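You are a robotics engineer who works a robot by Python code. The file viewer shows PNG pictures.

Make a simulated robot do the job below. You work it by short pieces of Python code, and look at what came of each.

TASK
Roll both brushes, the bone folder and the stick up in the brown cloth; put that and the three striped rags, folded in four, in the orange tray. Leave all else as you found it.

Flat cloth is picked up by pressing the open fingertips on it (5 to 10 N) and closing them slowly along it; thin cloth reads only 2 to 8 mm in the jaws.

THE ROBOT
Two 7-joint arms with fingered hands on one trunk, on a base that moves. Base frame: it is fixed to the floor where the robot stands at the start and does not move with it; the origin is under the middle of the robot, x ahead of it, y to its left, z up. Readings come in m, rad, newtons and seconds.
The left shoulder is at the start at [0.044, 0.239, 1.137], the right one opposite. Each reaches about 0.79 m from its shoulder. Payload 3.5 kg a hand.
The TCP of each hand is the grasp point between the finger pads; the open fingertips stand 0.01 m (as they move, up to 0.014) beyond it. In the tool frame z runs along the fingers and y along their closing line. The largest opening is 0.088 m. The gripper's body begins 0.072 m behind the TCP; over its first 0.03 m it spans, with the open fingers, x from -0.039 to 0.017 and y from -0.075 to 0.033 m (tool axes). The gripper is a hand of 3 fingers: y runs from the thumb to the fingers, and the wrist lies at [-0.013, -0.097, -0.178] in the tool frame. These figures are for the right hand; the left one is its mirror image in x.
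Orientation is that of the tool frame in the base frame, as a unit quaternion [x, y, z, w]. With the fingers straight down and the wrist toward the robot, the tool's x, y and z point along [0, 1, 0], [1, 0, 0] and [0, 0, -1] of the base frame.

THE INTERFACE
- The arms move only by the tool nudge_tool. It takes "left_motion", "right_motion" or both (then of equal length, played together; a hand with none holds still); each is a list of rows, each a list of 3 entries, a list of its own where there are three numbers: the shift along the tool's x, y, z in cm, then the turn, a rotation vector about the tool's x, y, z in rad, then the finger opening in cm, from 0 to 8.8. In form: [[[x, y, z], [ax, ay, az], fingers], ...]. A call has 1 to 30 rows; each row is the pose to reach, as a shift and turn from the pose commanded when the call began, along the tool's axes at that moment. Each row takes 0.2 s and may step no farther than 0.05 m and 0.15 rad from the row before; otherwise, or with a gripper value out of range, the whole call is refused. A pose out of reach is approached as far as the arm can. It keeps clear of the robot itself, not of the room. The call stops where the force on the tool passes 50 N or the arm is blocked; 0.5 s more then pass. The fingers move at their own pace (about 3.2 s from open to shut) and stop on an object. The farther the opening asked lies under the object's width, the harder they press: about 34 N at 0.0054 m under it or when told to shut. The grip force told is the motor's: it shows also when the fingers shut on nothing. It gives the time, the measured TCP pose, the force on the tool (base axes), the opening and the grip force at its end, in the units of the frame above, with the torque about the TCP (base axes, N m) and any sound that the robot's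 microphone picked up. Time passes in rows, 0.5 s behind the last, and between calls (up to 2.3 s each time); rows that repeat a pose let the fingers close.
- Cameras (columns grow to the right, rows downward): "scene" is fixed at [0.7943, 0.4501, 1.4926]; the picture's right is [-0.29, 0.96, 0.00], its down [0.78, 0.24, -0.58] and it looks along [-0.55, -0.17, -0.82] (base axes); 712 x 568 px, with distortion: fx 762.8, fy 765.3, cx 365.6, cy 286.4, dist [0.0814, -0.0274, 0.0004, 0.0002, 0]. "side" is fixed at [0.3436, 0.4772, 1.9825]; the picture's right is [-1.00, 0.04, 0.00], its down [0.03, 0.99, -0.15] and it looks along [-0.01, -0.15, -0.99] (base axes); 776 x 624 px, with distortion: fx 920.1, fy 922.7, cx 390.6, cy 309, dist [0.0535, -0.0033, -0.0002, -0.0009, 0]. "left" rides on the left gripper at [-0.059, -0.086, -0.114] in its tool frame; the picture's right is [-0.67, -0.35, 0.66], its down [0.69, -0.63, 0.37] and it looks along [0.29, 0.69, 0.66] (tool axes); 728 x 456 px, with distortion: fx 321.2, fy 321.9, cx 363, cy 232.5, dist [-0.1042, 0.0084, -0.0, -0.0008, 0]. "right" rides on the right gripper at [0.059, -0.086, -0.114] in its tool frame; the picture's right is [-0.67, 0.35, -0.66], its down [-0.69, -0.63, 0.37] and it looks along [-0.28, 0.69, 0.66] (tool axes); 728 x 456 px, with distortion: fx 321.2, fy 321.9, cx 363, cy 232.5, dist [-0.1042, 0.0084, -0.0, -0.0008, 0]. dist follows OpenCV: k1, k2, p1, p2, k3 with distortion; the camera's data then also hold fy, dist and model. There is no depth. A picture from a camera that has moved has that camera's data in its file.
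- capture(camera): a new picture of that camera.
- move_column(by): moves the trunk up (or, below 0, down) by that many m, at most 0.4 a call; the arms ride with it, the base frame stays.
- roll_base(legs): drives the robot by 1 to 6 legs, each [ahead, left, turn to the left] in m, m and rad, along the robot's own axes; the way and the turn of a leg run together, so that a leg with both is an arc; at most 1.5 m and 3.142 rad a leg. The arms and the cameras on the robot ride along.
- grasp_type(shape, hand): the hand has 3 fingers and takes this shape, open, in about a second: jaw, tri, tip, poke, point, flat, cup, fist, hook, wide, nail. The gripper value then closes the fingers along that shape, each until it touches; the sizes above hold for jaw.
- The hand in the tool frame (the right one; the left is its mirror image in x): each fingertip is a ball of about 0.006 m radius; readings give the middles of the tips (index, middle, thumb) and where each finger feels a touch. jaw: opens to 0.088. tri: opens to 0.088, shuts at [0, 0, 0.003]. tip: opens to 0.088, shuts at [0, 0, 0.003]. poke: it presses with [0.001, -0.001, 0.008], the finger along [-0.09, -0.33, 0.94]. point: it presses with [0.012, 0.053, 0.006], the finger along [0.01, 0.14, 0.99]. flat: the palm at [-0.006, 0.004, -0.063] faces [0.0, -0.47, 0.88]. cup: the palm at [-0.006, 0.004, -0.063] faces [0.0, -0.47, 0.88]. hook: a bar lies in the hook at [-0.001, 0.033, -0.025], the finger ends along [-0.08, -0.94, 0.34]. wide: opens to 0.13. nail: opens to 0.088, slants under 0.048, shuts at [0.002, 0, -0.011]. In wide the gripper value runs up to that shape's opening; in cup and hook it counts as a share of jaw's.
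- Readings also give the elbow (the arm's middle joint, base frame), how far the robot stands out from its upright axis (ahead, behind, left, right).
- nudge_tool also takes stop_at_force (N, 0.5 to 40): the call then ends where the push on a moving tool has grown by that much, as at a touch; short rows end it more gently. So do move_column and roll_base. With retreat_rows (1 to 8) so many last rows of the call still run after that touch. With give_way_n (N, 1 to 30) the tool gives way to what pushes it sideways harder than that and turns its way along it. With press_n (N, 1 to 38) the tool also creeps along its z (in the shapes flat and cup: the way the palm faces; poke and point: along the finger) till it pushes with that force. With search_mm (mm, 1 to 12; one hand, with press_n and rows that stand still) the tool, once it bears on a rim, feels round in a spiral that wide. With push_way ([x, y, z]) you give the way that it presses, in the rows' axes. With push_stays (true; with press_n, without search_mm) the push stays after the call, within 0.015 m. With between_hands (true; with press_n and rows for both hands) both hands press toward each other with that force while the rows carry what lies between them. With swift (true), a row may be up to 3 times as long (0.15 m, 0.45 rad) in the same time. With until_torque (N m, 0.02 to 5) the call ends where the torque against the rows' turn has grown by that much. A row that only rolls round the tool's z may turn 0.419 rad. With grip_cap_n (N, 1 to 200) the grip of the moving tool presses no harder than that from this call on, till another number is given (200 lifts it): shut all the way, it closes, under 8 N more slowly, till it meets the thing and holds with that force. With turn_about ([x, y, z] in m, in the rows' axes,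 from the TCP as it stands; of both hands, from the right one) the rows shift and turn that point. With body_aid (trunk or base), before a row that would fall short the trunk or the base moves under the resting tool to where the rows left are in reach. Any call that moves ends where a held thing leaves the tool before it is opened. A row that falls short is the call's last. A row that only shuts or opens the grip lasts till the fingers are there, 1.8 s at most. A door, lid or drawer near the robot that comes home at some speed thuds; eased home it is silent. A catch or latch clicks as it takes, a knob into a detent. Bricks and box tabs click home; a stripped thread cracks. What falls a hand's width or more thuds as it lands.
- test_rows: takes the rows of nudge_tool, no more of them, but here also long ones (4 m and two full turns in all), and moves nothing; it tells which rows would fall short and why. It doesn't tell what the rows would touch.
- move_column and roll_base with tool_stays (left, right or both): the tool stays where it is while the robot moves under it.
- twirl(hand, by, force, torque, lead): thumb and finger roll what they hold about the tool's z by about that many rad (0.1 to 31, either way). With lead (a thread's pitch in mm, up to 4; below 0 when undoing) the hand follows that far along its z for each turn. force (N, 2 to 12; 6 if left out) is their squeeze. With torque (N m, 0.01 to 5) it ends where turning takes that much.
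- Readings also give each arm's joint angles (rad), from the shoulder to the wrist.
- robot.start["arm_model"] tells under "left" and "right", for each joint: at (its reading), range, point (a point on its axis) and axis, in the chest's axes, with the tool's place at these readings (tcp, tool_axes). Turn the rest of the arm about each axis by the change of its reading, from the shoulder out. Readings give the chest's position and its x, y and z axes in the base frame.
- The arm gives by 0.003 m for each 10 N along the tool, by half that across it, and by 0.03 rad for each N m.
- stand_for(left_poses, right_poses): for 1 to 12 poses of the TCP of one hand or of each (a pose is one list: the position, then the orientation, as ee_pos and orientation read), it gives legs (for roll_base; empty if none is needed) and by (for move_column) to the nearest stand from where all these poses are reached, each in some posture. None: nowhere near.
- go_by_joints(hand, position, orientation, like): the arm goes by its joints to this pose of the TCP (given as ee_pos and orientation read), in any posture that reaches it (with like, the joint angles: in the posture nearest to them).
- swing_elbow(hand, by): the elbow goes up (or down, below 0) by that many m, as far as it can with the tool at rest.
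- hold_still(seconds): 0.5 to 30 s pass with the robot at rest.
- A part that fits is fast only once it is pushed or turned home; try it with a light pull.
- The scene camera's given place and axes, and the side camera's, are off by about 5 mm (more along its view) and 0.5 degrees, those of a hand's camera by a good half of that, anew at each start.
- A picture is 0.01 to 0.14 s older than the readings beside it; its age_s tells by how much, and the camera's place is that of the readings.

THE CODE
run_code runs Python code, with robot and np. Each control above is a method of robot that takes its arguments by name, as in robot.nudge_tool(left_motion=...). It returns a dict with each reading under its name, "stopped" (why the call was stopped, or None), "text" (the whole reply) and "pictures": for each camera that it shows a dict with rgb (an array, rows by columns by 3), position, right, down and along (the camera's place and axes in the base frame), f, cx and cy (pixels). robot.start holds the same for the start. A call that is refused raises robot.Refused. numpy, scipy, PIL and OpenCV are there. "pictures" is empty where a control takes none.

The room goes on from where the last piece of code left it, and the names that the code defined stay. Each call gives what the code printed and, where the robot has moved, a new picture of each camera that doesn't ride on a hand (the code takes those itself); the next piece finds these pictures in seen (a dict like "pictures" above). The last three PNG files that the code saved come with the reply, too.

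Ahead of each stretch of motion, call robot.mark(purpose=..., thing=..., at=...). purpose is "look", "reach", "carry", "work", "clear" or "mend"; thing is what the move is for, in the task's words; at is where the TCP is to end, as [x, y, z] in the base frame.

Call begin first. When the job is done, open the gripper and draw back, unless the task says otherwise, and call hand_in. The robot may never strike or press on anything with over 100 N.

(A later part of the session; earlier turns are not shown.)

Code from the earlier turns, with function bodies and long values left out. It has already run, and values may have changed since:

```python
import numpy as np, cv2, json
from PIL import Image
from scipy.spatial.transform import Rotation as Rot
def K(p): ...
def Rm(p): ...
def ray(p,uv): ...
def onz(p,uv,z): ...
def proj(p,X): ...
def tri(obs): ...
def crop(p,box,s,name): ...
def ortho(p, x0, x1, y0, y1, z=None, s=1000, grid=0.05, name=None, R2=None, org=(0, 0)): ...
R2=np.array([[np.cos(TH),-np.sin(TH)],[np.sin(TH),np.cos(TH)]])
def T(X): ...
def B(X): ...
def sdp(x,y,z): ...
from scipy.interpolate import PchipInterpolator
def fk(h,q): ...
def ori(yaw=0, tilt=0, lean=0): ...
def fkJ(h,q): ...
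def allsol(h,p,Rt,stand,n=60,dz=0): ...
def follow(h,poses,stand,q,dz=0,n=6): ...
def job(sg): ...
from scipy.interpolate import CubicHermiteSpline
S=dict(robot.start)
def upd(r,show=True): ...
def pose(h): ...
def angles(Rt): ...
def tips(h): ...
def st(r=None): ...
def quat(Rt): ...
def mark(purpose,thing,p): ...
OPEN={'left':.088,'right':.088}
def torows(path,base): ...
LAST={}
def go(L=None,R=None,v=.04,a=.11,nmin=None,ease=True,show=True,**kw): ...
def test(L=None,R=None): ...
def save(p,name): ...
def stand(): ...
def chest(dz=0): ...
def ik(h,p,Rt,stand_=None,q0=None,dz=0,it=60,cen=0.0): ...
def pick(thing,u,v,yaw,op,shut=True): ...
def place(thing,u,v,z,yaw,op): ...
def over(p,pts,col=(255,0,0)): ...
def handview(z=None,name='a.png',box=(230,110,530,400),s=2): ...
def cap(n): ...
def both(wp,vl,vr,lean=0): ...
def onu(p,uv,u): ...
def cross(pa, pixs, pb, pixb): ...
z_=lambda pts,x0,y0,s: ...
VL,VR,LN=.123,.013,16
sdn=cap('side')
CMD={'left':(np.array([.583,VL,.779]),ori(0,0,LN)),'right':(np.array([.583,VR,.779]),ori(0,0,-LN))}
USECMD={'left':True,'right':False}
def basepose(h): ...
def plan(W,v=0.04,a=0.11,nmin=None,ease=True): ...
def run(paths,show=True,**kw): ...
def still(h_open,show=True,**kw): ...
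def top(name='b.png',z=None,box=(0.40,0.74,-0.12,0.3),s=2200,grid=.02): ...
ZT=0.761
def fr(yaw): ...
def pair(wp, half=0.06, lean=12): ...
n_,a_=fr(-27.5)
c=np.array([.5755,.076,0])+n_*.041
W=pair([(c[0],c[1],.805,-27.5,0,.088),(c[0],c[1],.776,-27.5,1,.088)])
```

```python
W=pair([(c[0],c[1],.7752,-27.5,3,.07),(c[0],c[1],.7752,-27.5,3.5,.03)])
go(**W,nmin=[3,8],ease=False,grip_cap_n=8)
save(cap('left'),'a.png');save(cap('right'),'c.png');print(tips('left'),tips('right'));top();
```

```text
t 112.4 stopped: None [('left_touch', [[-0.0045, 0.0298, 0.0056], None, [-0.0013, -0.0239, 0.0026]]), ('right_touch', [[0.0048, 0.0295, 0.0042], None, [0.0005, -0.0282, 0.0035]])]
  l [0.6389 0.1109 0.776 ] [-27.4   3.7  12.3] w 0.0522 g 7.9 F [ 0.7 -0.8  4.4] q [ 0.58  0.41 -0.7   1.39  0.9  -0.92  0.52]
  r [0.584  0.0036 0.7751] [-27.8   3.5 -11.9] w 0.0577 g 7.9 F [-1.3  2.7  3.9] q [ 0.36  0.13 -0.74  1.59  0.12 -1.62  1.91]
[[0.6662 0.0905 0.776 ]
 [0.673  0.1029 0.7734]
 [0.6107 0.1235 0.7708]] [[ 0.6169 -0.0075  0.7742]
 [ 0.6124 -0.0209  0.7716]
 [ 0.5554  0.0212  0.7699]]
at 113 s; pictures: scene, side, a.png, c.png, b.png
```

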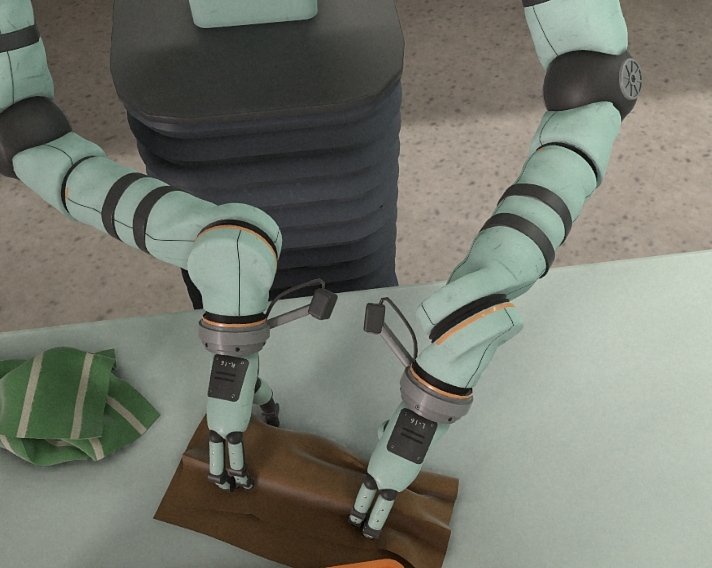

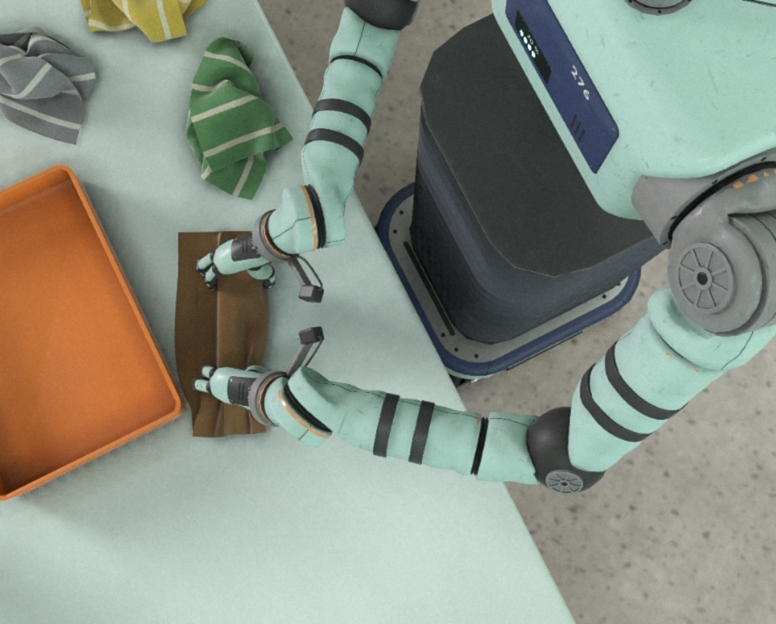

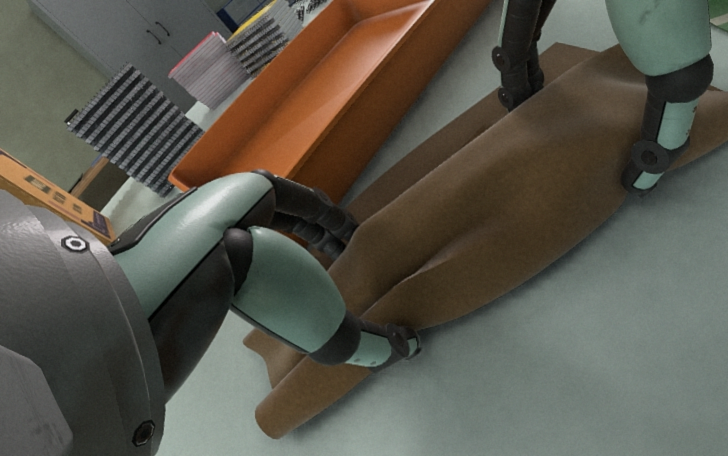

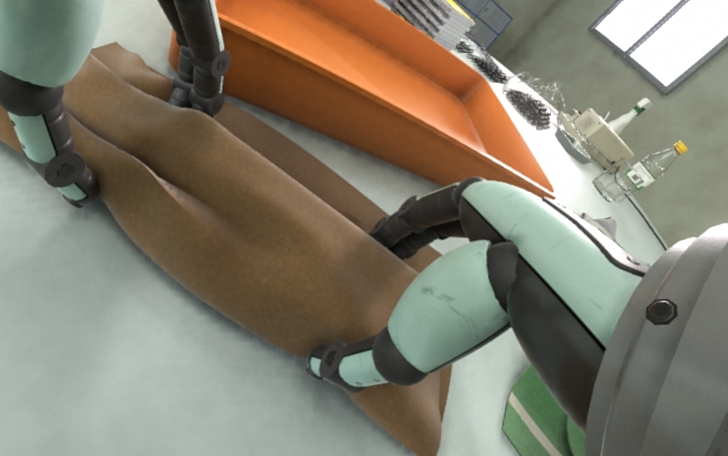

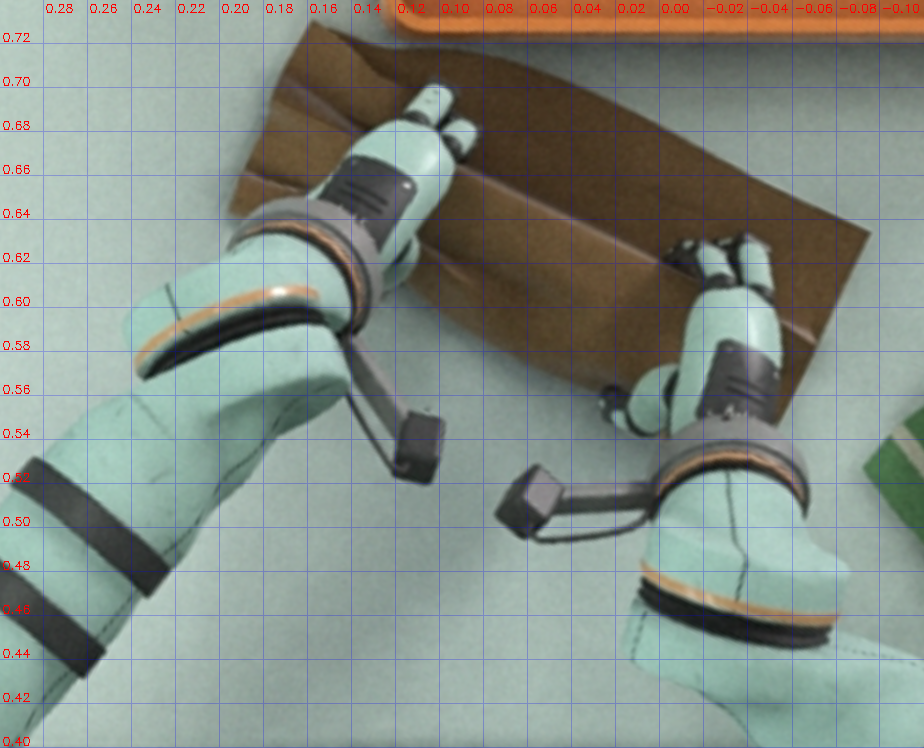

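```python
W=pair([(.60,.059,.7762,-25,3.5,.03),(.555,.064,.7762,-12,3.5,.03),(.52,.068,.7762,0,3.5,.03)])
mark('mend','brown cloth',W['L'][-1][0])
go(**W,v=.015,a=.06)
save(cap('left'),'a.png');save(cap('right'),'c.png');print(tips('left'),tips('right'));top();
```

```text
t 115.7 stopped: None [('left_touch', [[-0.0056, 0.0285, 0.0053], None, [-0.0003, -0.0242, 0.0031]]), ('right_touch', [[0.0038, 0.0283, 0.005], None, [0.0001, -0.0276, 0.0025]])]
  l [0.5211 0.1275 0.7768] [ 0.1  4.  11.9] w 0.0486 g 7.9 F [1.7 0.5 5. ] q [ 0.07  0.26 -0.6   1.9   0.24 -1.27  1.15]
  r [0.5198 0.0072 0.7772] [  0.2   3.6 -12.2] w 0.0525 g 7.9 F [ 1.7 -0.9  3.4] q [ 0.33  0.43 -0.93  1.87  0.29 -1.37  1.61]
[[0.5547 0.1212 0.7774]
 [0.5529 0.1368 0.7744]
 [0.4938 0.127  0.7719]] [[ 0.5534  0.0126  0.7769]
 [ 0.5538 -0.0003  0.7744]
 [ 0.4871  0.0085  0.7738]]
at 118 s; pictures: scene, side, a.png, c.png, b.png
```

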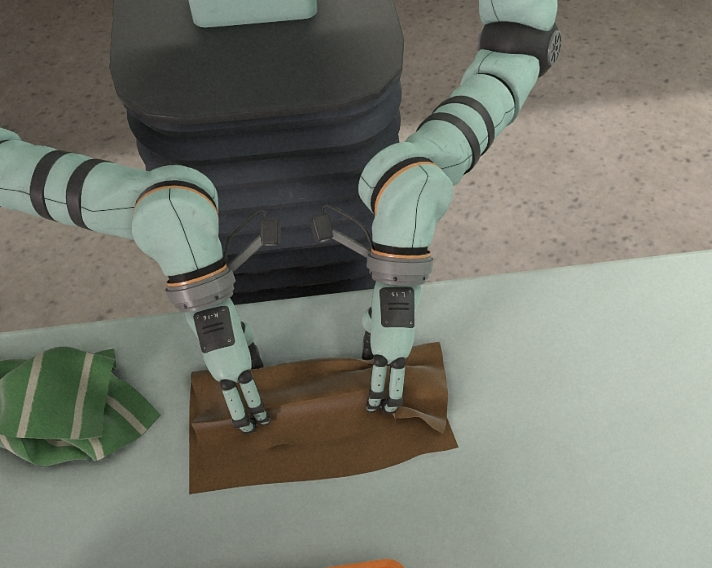

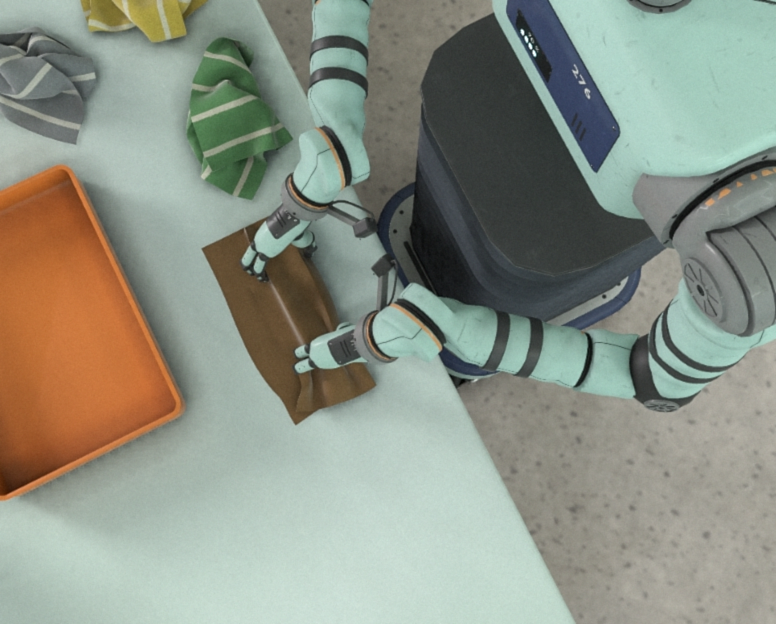

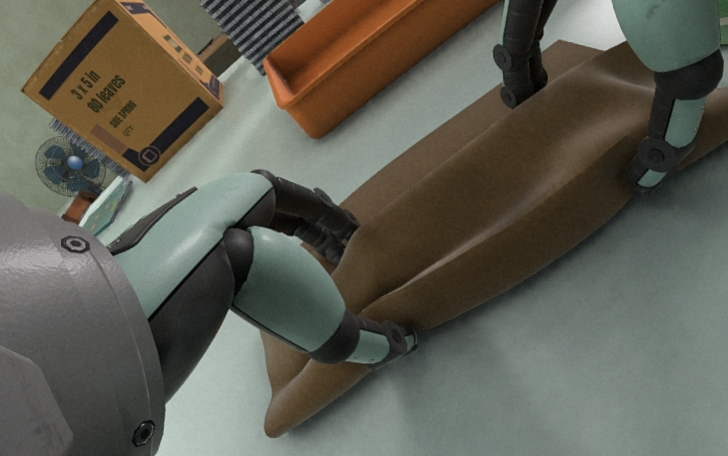

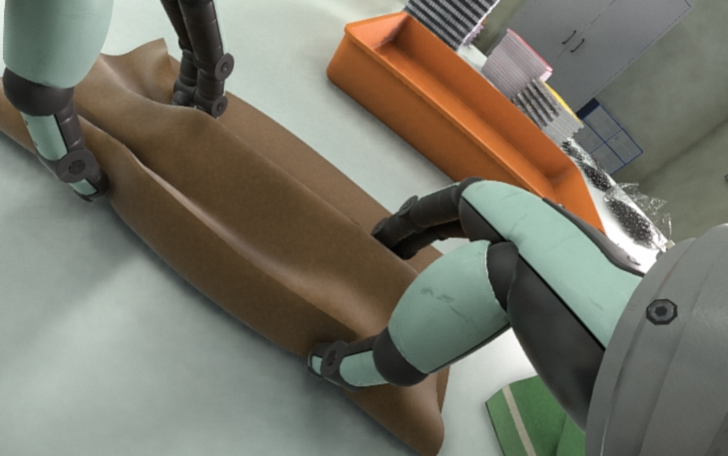

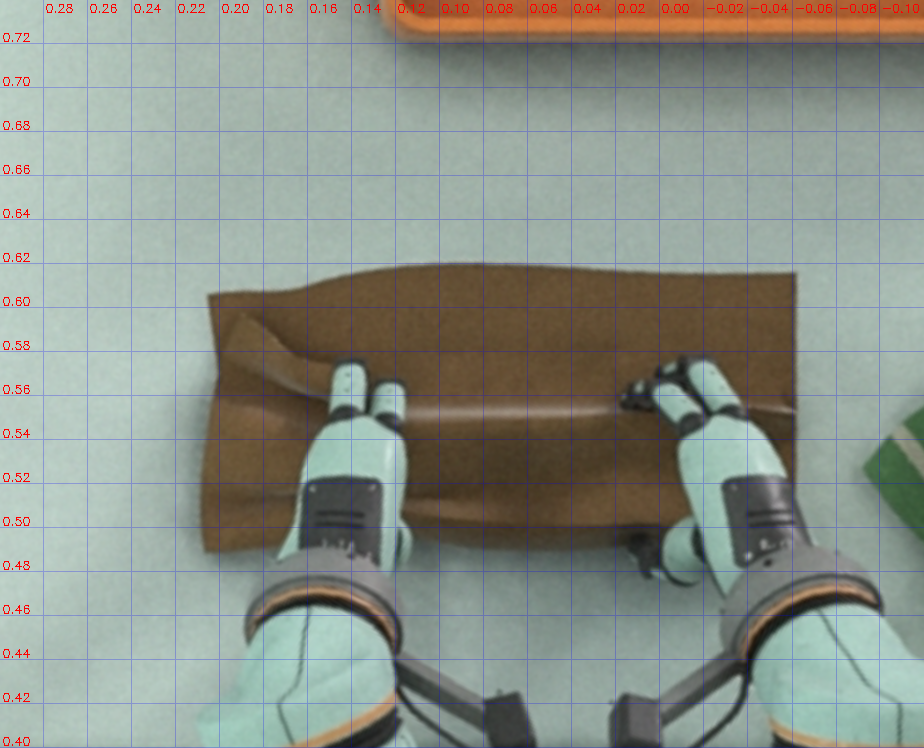

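```python
pr_=cap('right');pl_=cap('left');scn=cap('scene');sdn=cap('side')
def enh(im,lo=.5,hi=99.5):
    g=im.astype(float);m=(g[...,0]>g[...,1]*1.1);a,b=np.percentile(g[m],[lo,hi]);return np.clip((g-a)/(b-a)*255,0,255).astype(np.uint8)
def cropE(p,box,s,name):
    im=p['rgb'][box[1]:box[3],box[0]:box[2]];Image.fromarray(cv2.resize(enh(im),None,fx=s,fy=s,interpolation=cv2.INTER_CUBIC)).save(name)
cropE(scn,(175,325,475,505),4,'a.png');cropE(pr_,(0,20,480,456),2.3,'b.png');cropE(pl_,(248,20,728,456),2.3,'c.png')
print('near ridge R',[onu(pr_,uv,.504) for uv in [(135,160),(225,250),(330,322)]])
print('far ridge R',[onu(pr_,uv,.549) for uv in [(200,110),(290,178),(370,240)]])
print('near ridge L',[onu(pl_,uv,.504) for uv in [(380,300),(450,255),(590,160)]])
```

```text
near ridge R [array([0.504 , 0.1141, 0.7886]), array([0.504 , 0.0668, 0.7751]), array([0.504 , 0.0124, 0.7762])]
far ridge R [array([0.549 , 0.1207, 0.7894]), array([0.549 , 0.0662, 0.7892]), array([0.549 , 0.0158, 0.7882])]
near ridge L [array([0.504 , 0.1239, 0.7916]), array([0.504 , 0.0906, 0.7891]), array([0.504 , 0.0232, 0.7847])]
at 123 s; pictures: a.png, b.png, c.png
```

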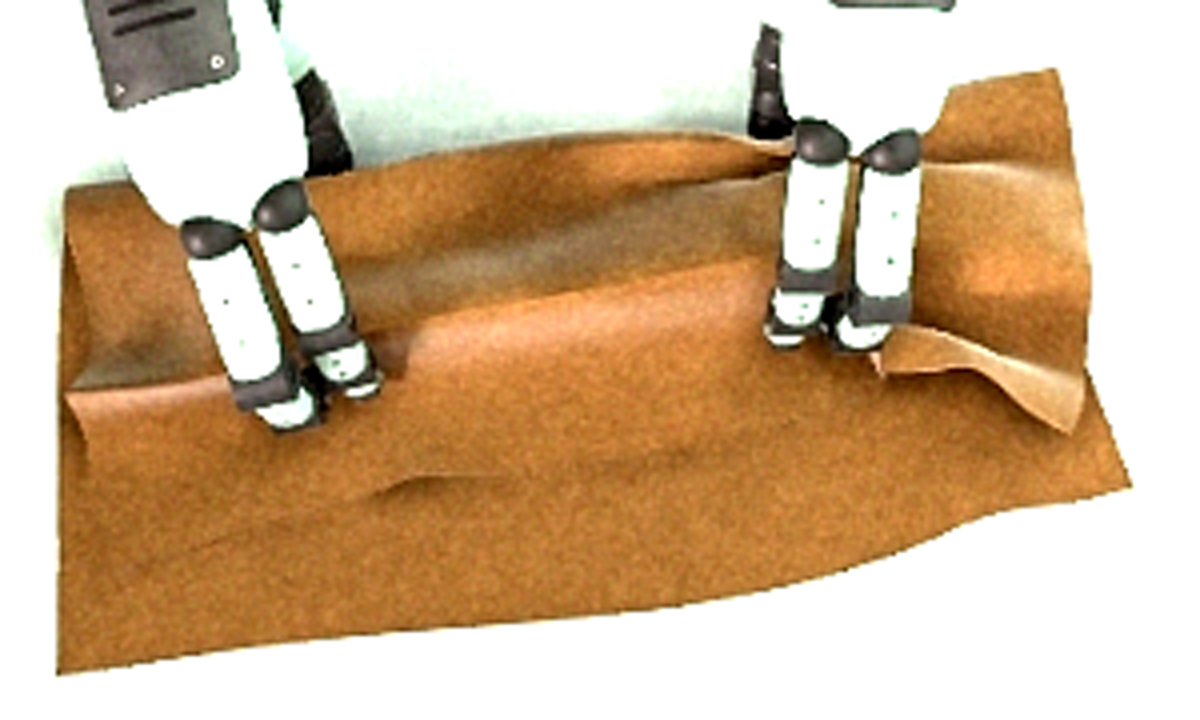

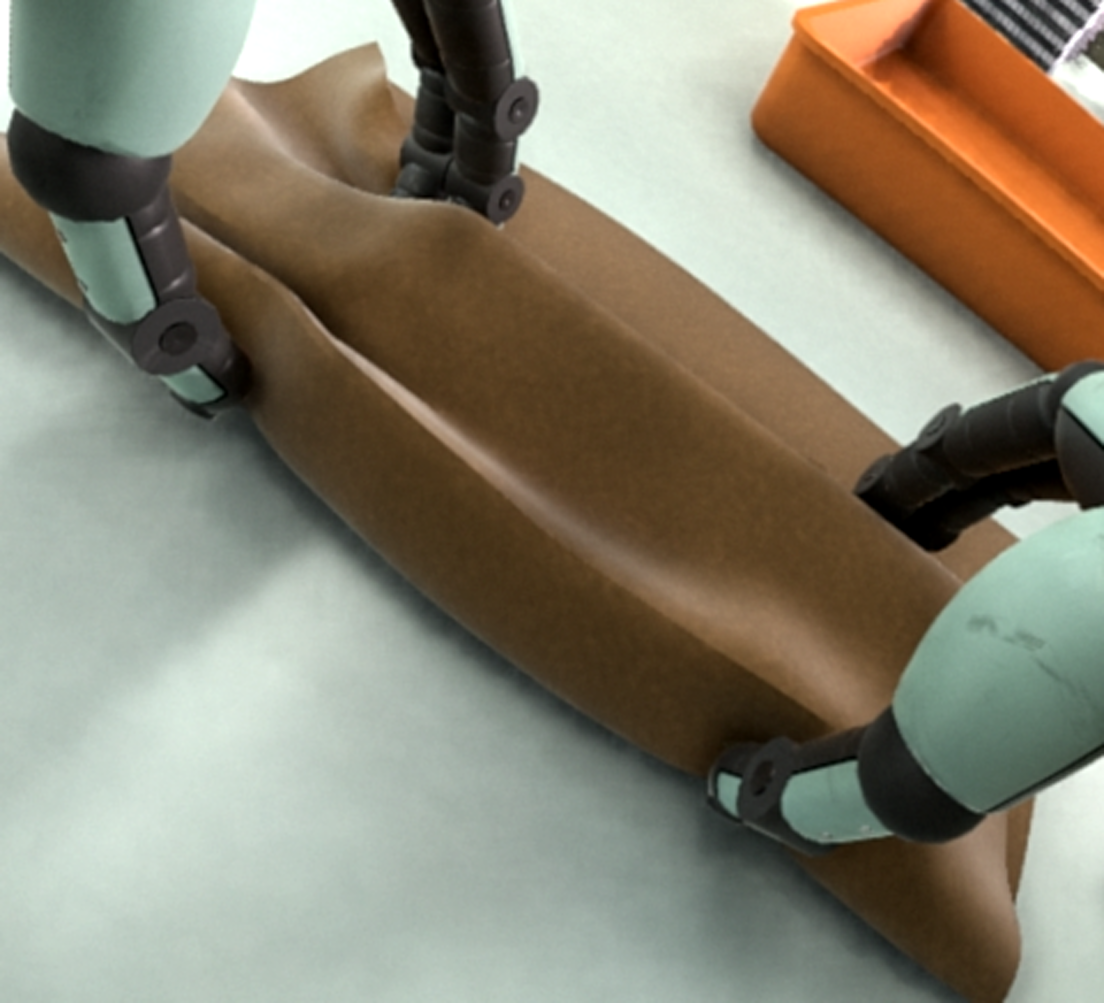

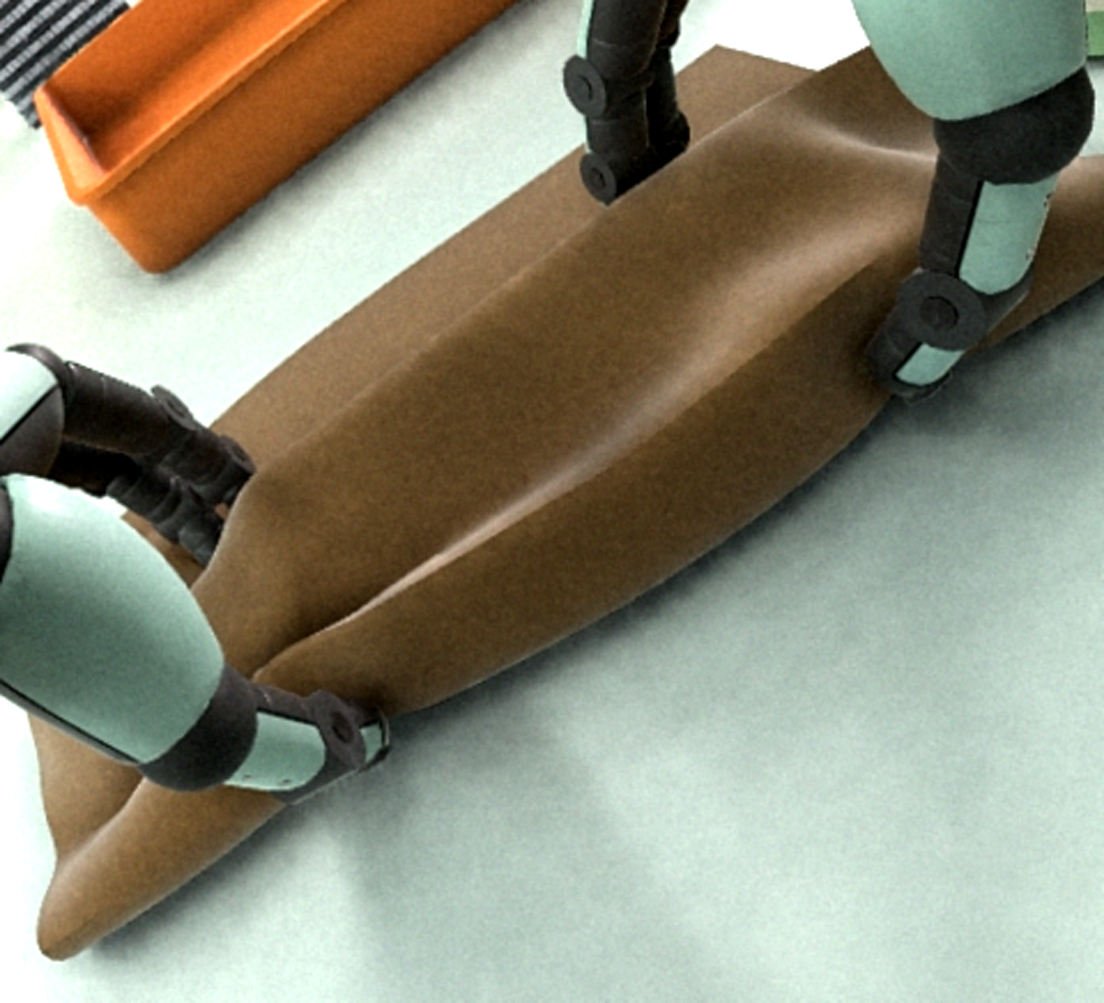

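```python
mark('mend','brown cloth',[.505,.128,.785])
go(**pair([(.52,.068,.777,0,3.5,.062),(.519,.068,.803,0,6,.062),(.506,.068,.803,0,4,.024)]),nmin=[3,3,6])
pr_=cap('right');pl_=cap('left');scn=cap('scene')
cropE(scn,(175,325,475,505),4,'a.png');handview(z=.776,name='c.png',box=(230,60,630,440),s=1.5);top();print(tips('left'),tips('right'))
```

```text
t 127.0 stopped: None []
  l [0.5052 0.1277 0.8018] [-0.2  3.6 11.9] w 0.0241 g 0.1 F [1.4 0.1 1.3] q [ 0.03  0.25 -0.59  2.02  0.28 -1.38  1.14]
  r [0.5068 0.0081 0.802 ] [  0.    4.1 -11.9] w 0.0248 g 0.1 F [-0.1  0.8 -0.2] q [ 0.3   0.42 -0.9   1.98  0.31 -1.48  1.61]
[[0.5238 0.1219 0.8014]
 [0.5233 0.137  0.7974]
 [0.4863 0.1274 0.7977]] [[ 0.5249  0.0135  0.8012]
 [ 0.5244 -0.0002  0.7977]
 [ 0.4875  0.0086  0.7992]]
at 127 s; pictures: scene, side, a.png, c.png, b.png
```

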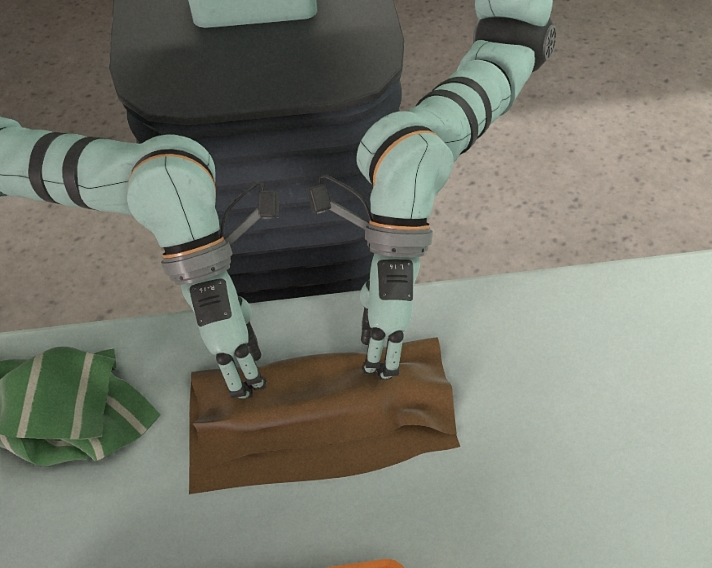

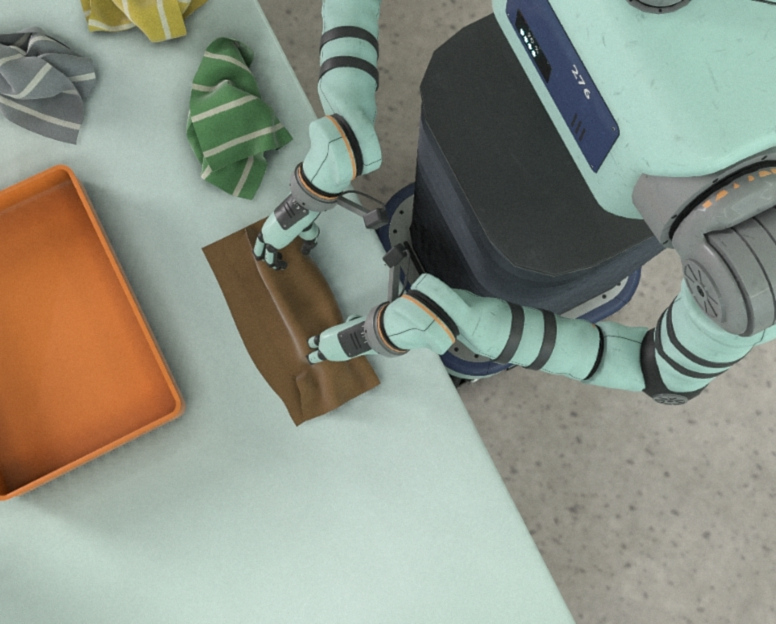

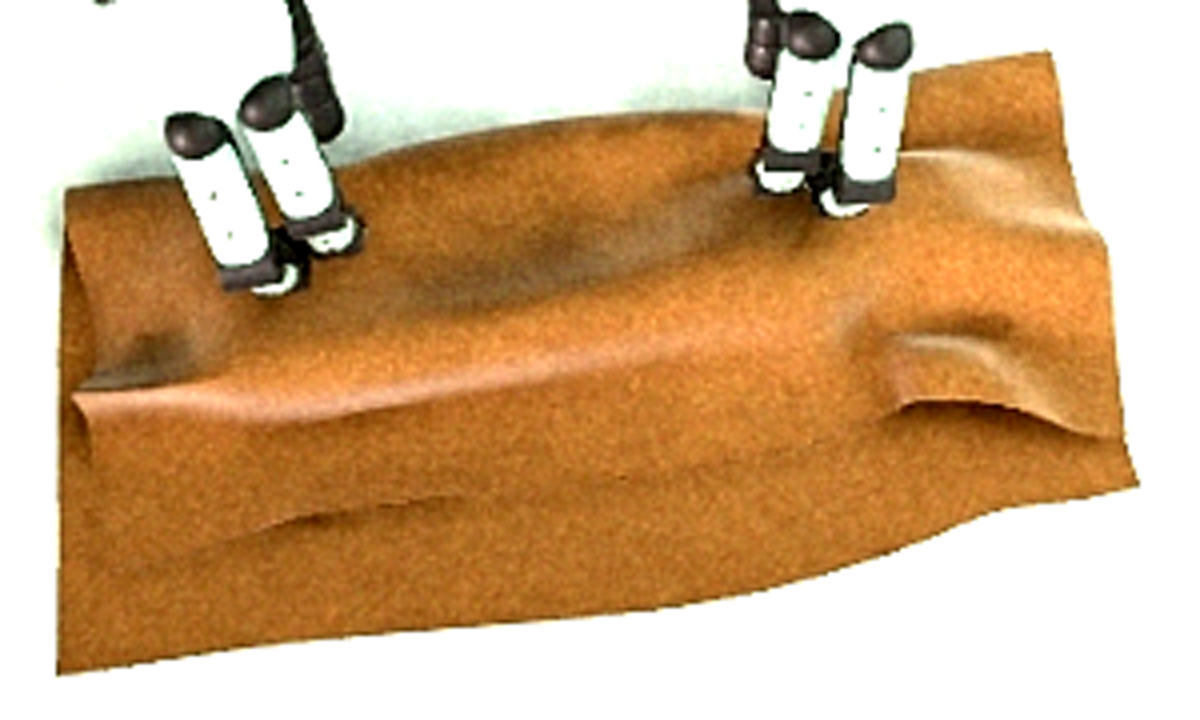

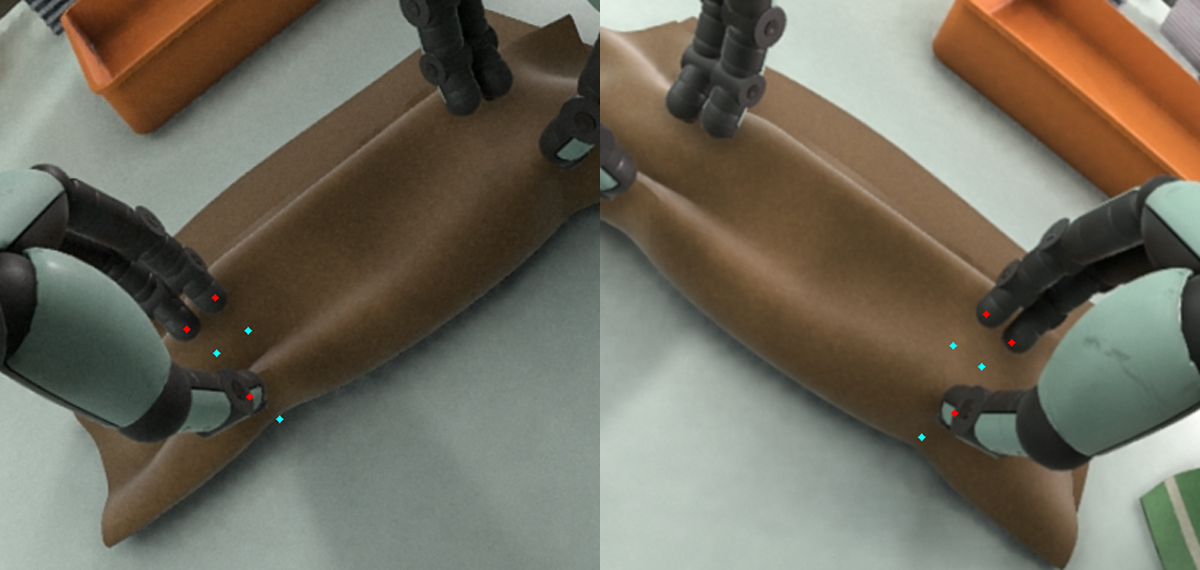

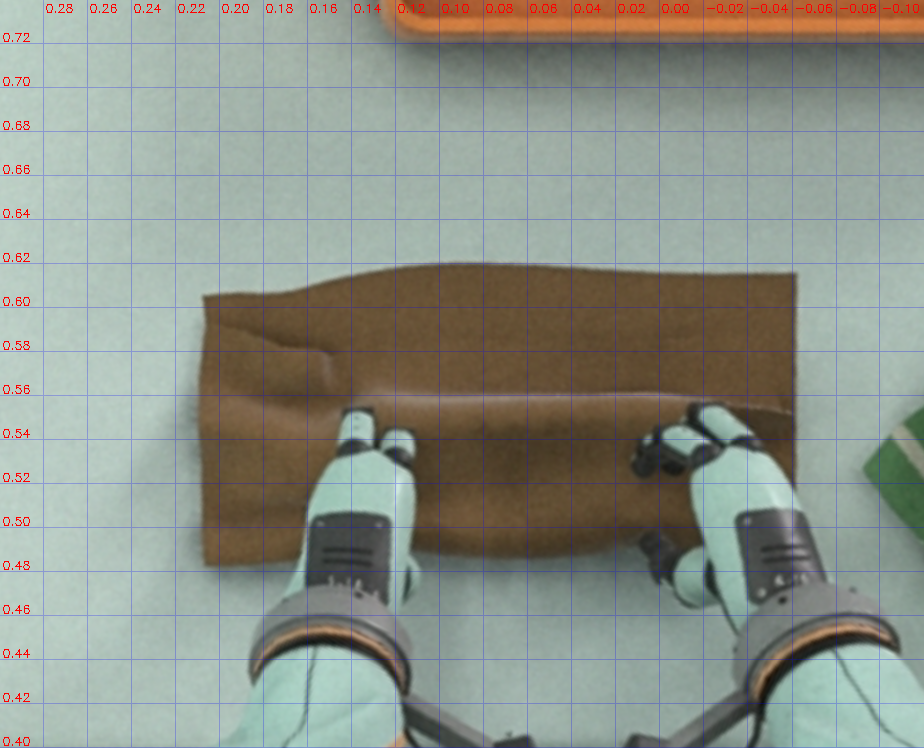

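```python
go(**pair([(.5055,.068,.7885,0,4,.024)]),nmin=2,show=False)
still({'left':[.024]*4,'right':[.024]*4},press_n=4)
print(tips('left'),tips('right'))
handview(z=.776,name='c.png',box=(230,60,630,440),s=1.5)
```

```text
t 129.5 stopped: None []
  l [0.5054 0.128  0.7877] [-0.2  3.9 12. ] w 0.0241 g 0.1 F [ 0.2 -0.2  2. ] q [ 0.02  0.26 -0.6   1.98  0.24 -1.31  1.14]
  r [0.5058 0.0094 0.7839] [  0.    4.  -11.9] w 0.0259 g 0.1 F [-2.3 -0.2  0. ] q [ 0.3   0.43 -0.94  1.92  0.26 -1.42  1.63]
[[0.524  0.1221 0.7874]
 [0.5235 0.1372 0.7834]
 [0.4865 0.1276 0.7835]] [[0.5239 0.0147 0.783 ]
 [0.5237 0.0009 0.7801]
 [0.4865 0.0099 0.7811]]
at 129 s; pictures: scene, side, c.png
```

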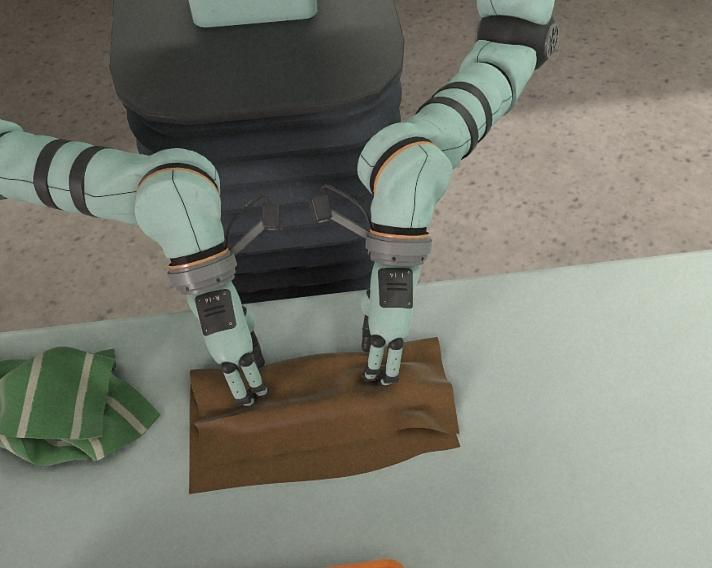

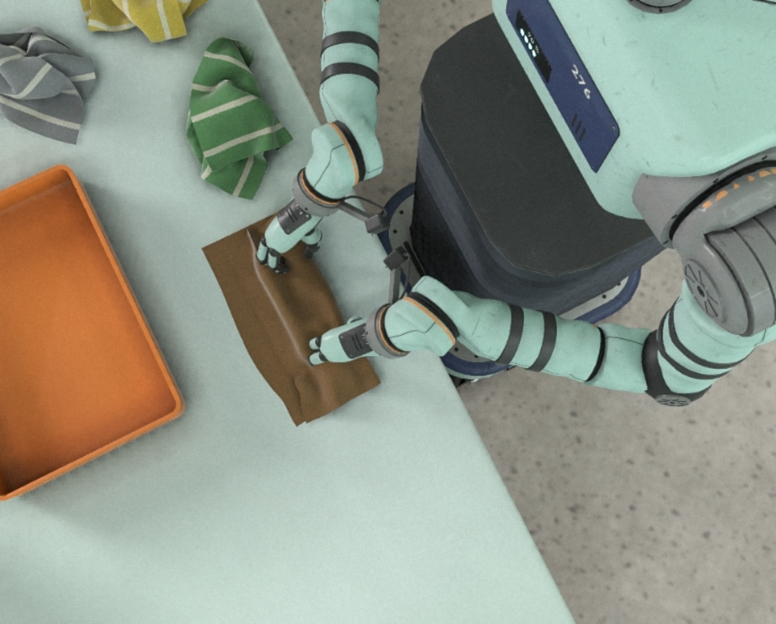

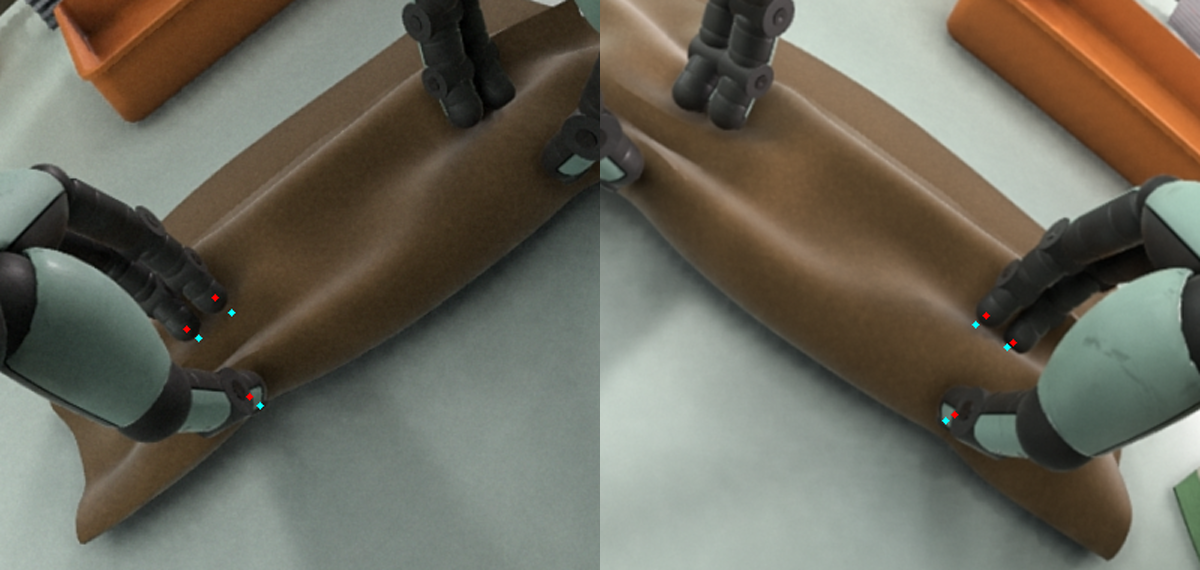

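```python
seq=[.024]*3+[0,0]
still({'left':seq,'right':seq},press_n=5,grip_cap_n=15)
print(tips('left'),tips('right'))
handview(z=.776,name='c.png',box=(230,60,630,440),s=1.5);top();
```

```text
t 132.4 stopped: None [('right_touch', [None, [-0.0098, 0.0059, 0.0056], [-0.0049, -0.0052, 0.0068]])]
  l [0.5063 0.1275 0.7849] [-0.2  4.  12. ] w 0.0 g 8.2 F [-0.9 -0.5  2.5] q [ 0.03  0.26 -0.6   1.96  0.24 -1.3   1.14]
  r [0.5058 0.0091 0.7854] [  0.1   3.7 -12. ] w 0.0084 g 15.1 F [0.5 1.  5.4] q [ 0.3   0.43 -0.93  1.93  0.28 -1.42  1.62]
[[0.5044 0.1236 0.7833]
 [0.5171 0.1359 0.782 ]
 [0.5099 0.1312 0.7845]] [[0.5127 0.013  0.7837]
 [0.5169 0.0001 0.7811]
 [0.501  0.0104 0.7842]]
at 135 s; pictures: scene, side, c.png, b.png
```

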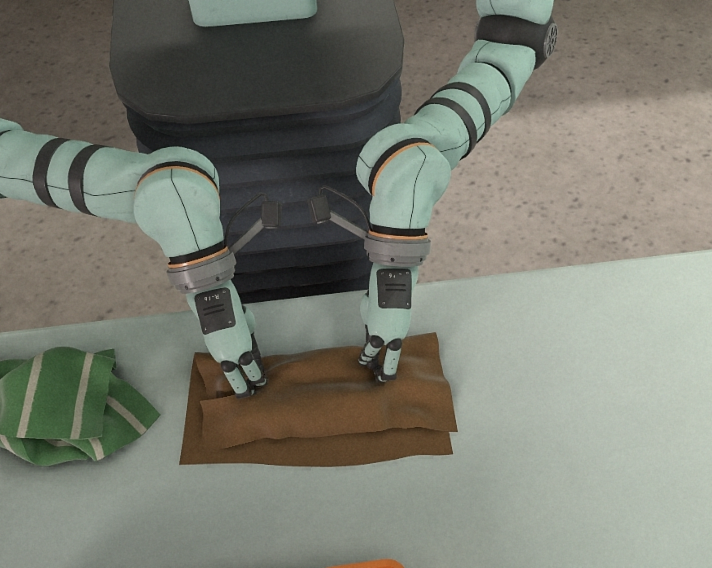

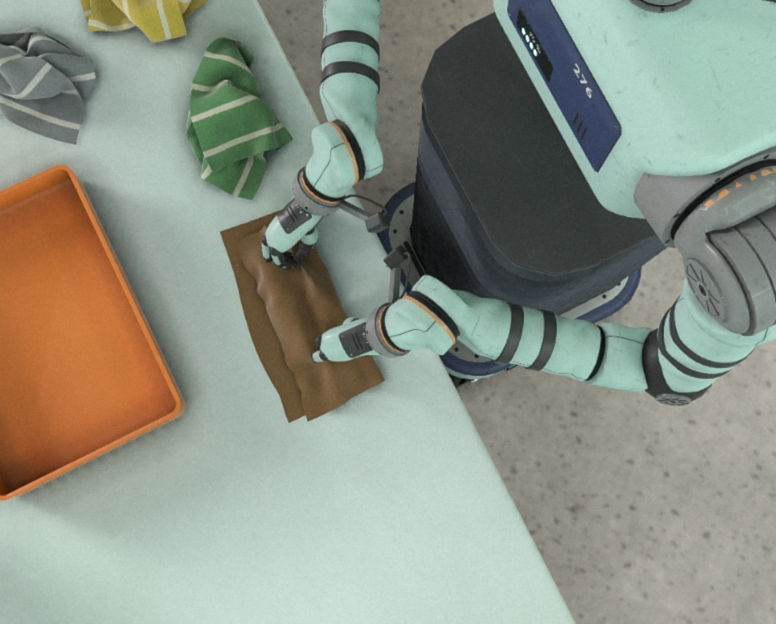

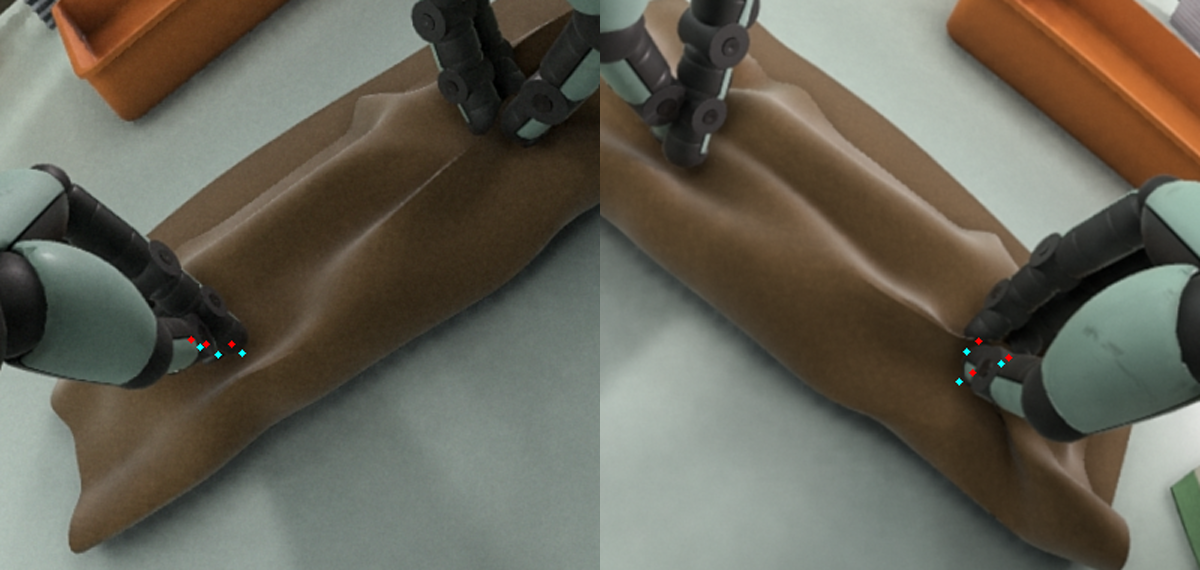

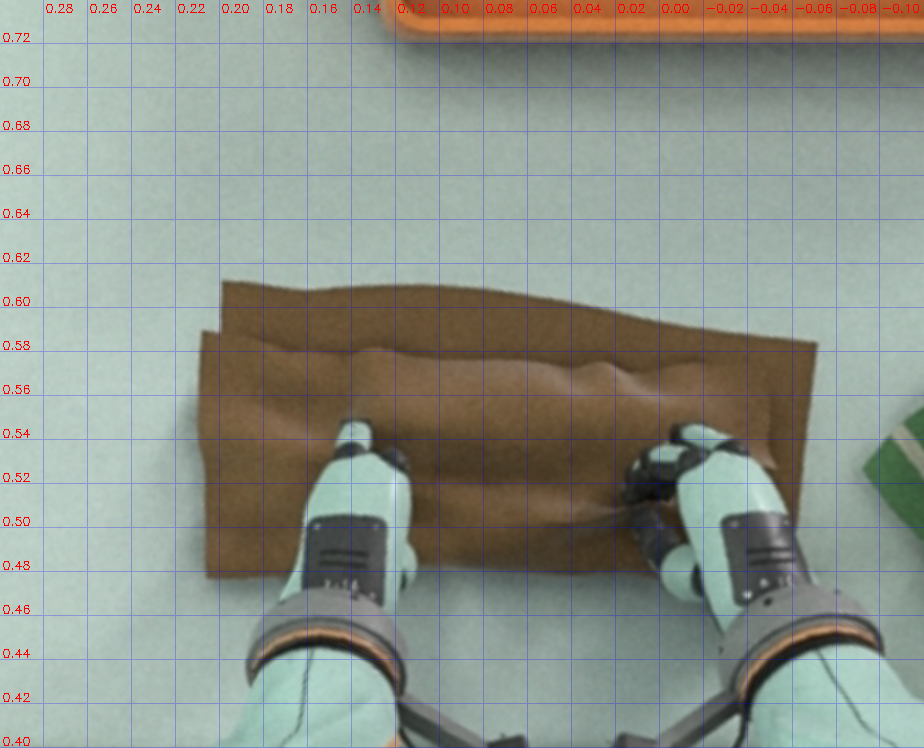

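```python
pr_=cap('right');pl_=cap('left');scn=cap('scene')
cropE(scn,(165,315,475,485),3.8,'a.png');cropE(pr_,(130,130,480,456),3.2,'b.png');cropE(pl_,(428,20,728,260),3.8,'c.png')
print(LAST['r']['text'][:1300])
```

```text
t: 132.4
left_ee_pos: [0.4062, 0.328, 0.7849]
left_orientation: [0.54, 0.834, -0.027, 0.107]
left_contact_force: [-0.6, -0.8, 2.5]
left_mean force: [-0.11, -0.73, 3.77]
left_ft_torque: [0.0, 0.03, 0.21]
left_gripper_width: 0.0
left_finger_force: 8.2
left_shape: jaw
left_fingertips: [[-0.0036, -0.002, 0.0023], [0.009, 0.0106, 0.0018], [0.0037, 0.0036, -0.0001]]
left_joint angles: [0.028, 0.255, -0.602, 1.965, 0.236, -1.299, 1.138]
left_elbow: [0.007, 0.39, 0.919]
right_ee_pos: [0.4554, 0.2203, 0.7854]
right_orientation: [0.532, 0.84, 0.083, -0.071]
right_contact_force: [0.0, 1.1, 5.4]
right_mean force: [0.01, 0.29, 5.92]
right_ft_torque: [-0.07, -0.23, -0.16]
right_gripper_width: 0.0084
right_finger_force: 15.1
right_shape: jaw
right_fingertips: [[0.0033, 0.0068, 0.0029], [-0.0099, 0.0108, 0.003], [0.0011, -0.0049, 0.0011]]
right_touch: [-, [-0.0098, 0.0059, 0.0056], [-0.0049, -0.0052, 0.0068]]
right_joint angles: [0.298, 0.426, -0.93, 1.927, 0.279, -1.421, 1.62]
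right_elbow: [0.348, -0.156, 0.943]
left joints allow a turn about the tool's z of: [1.222, -0.524]
right joints allow a turn about the tool's z of: [0.873, -4.189]
trunk travel left (down, up): [-0.293, 0.162]
robot x, y, heading: [0.0951, 0.0973, 0.432]
stands out: [0.42, 0.26, 0.37, 0.41]
chest position: [0.0876, 0.095
at 135 s; pictures: a.png, b.png, c.png
```

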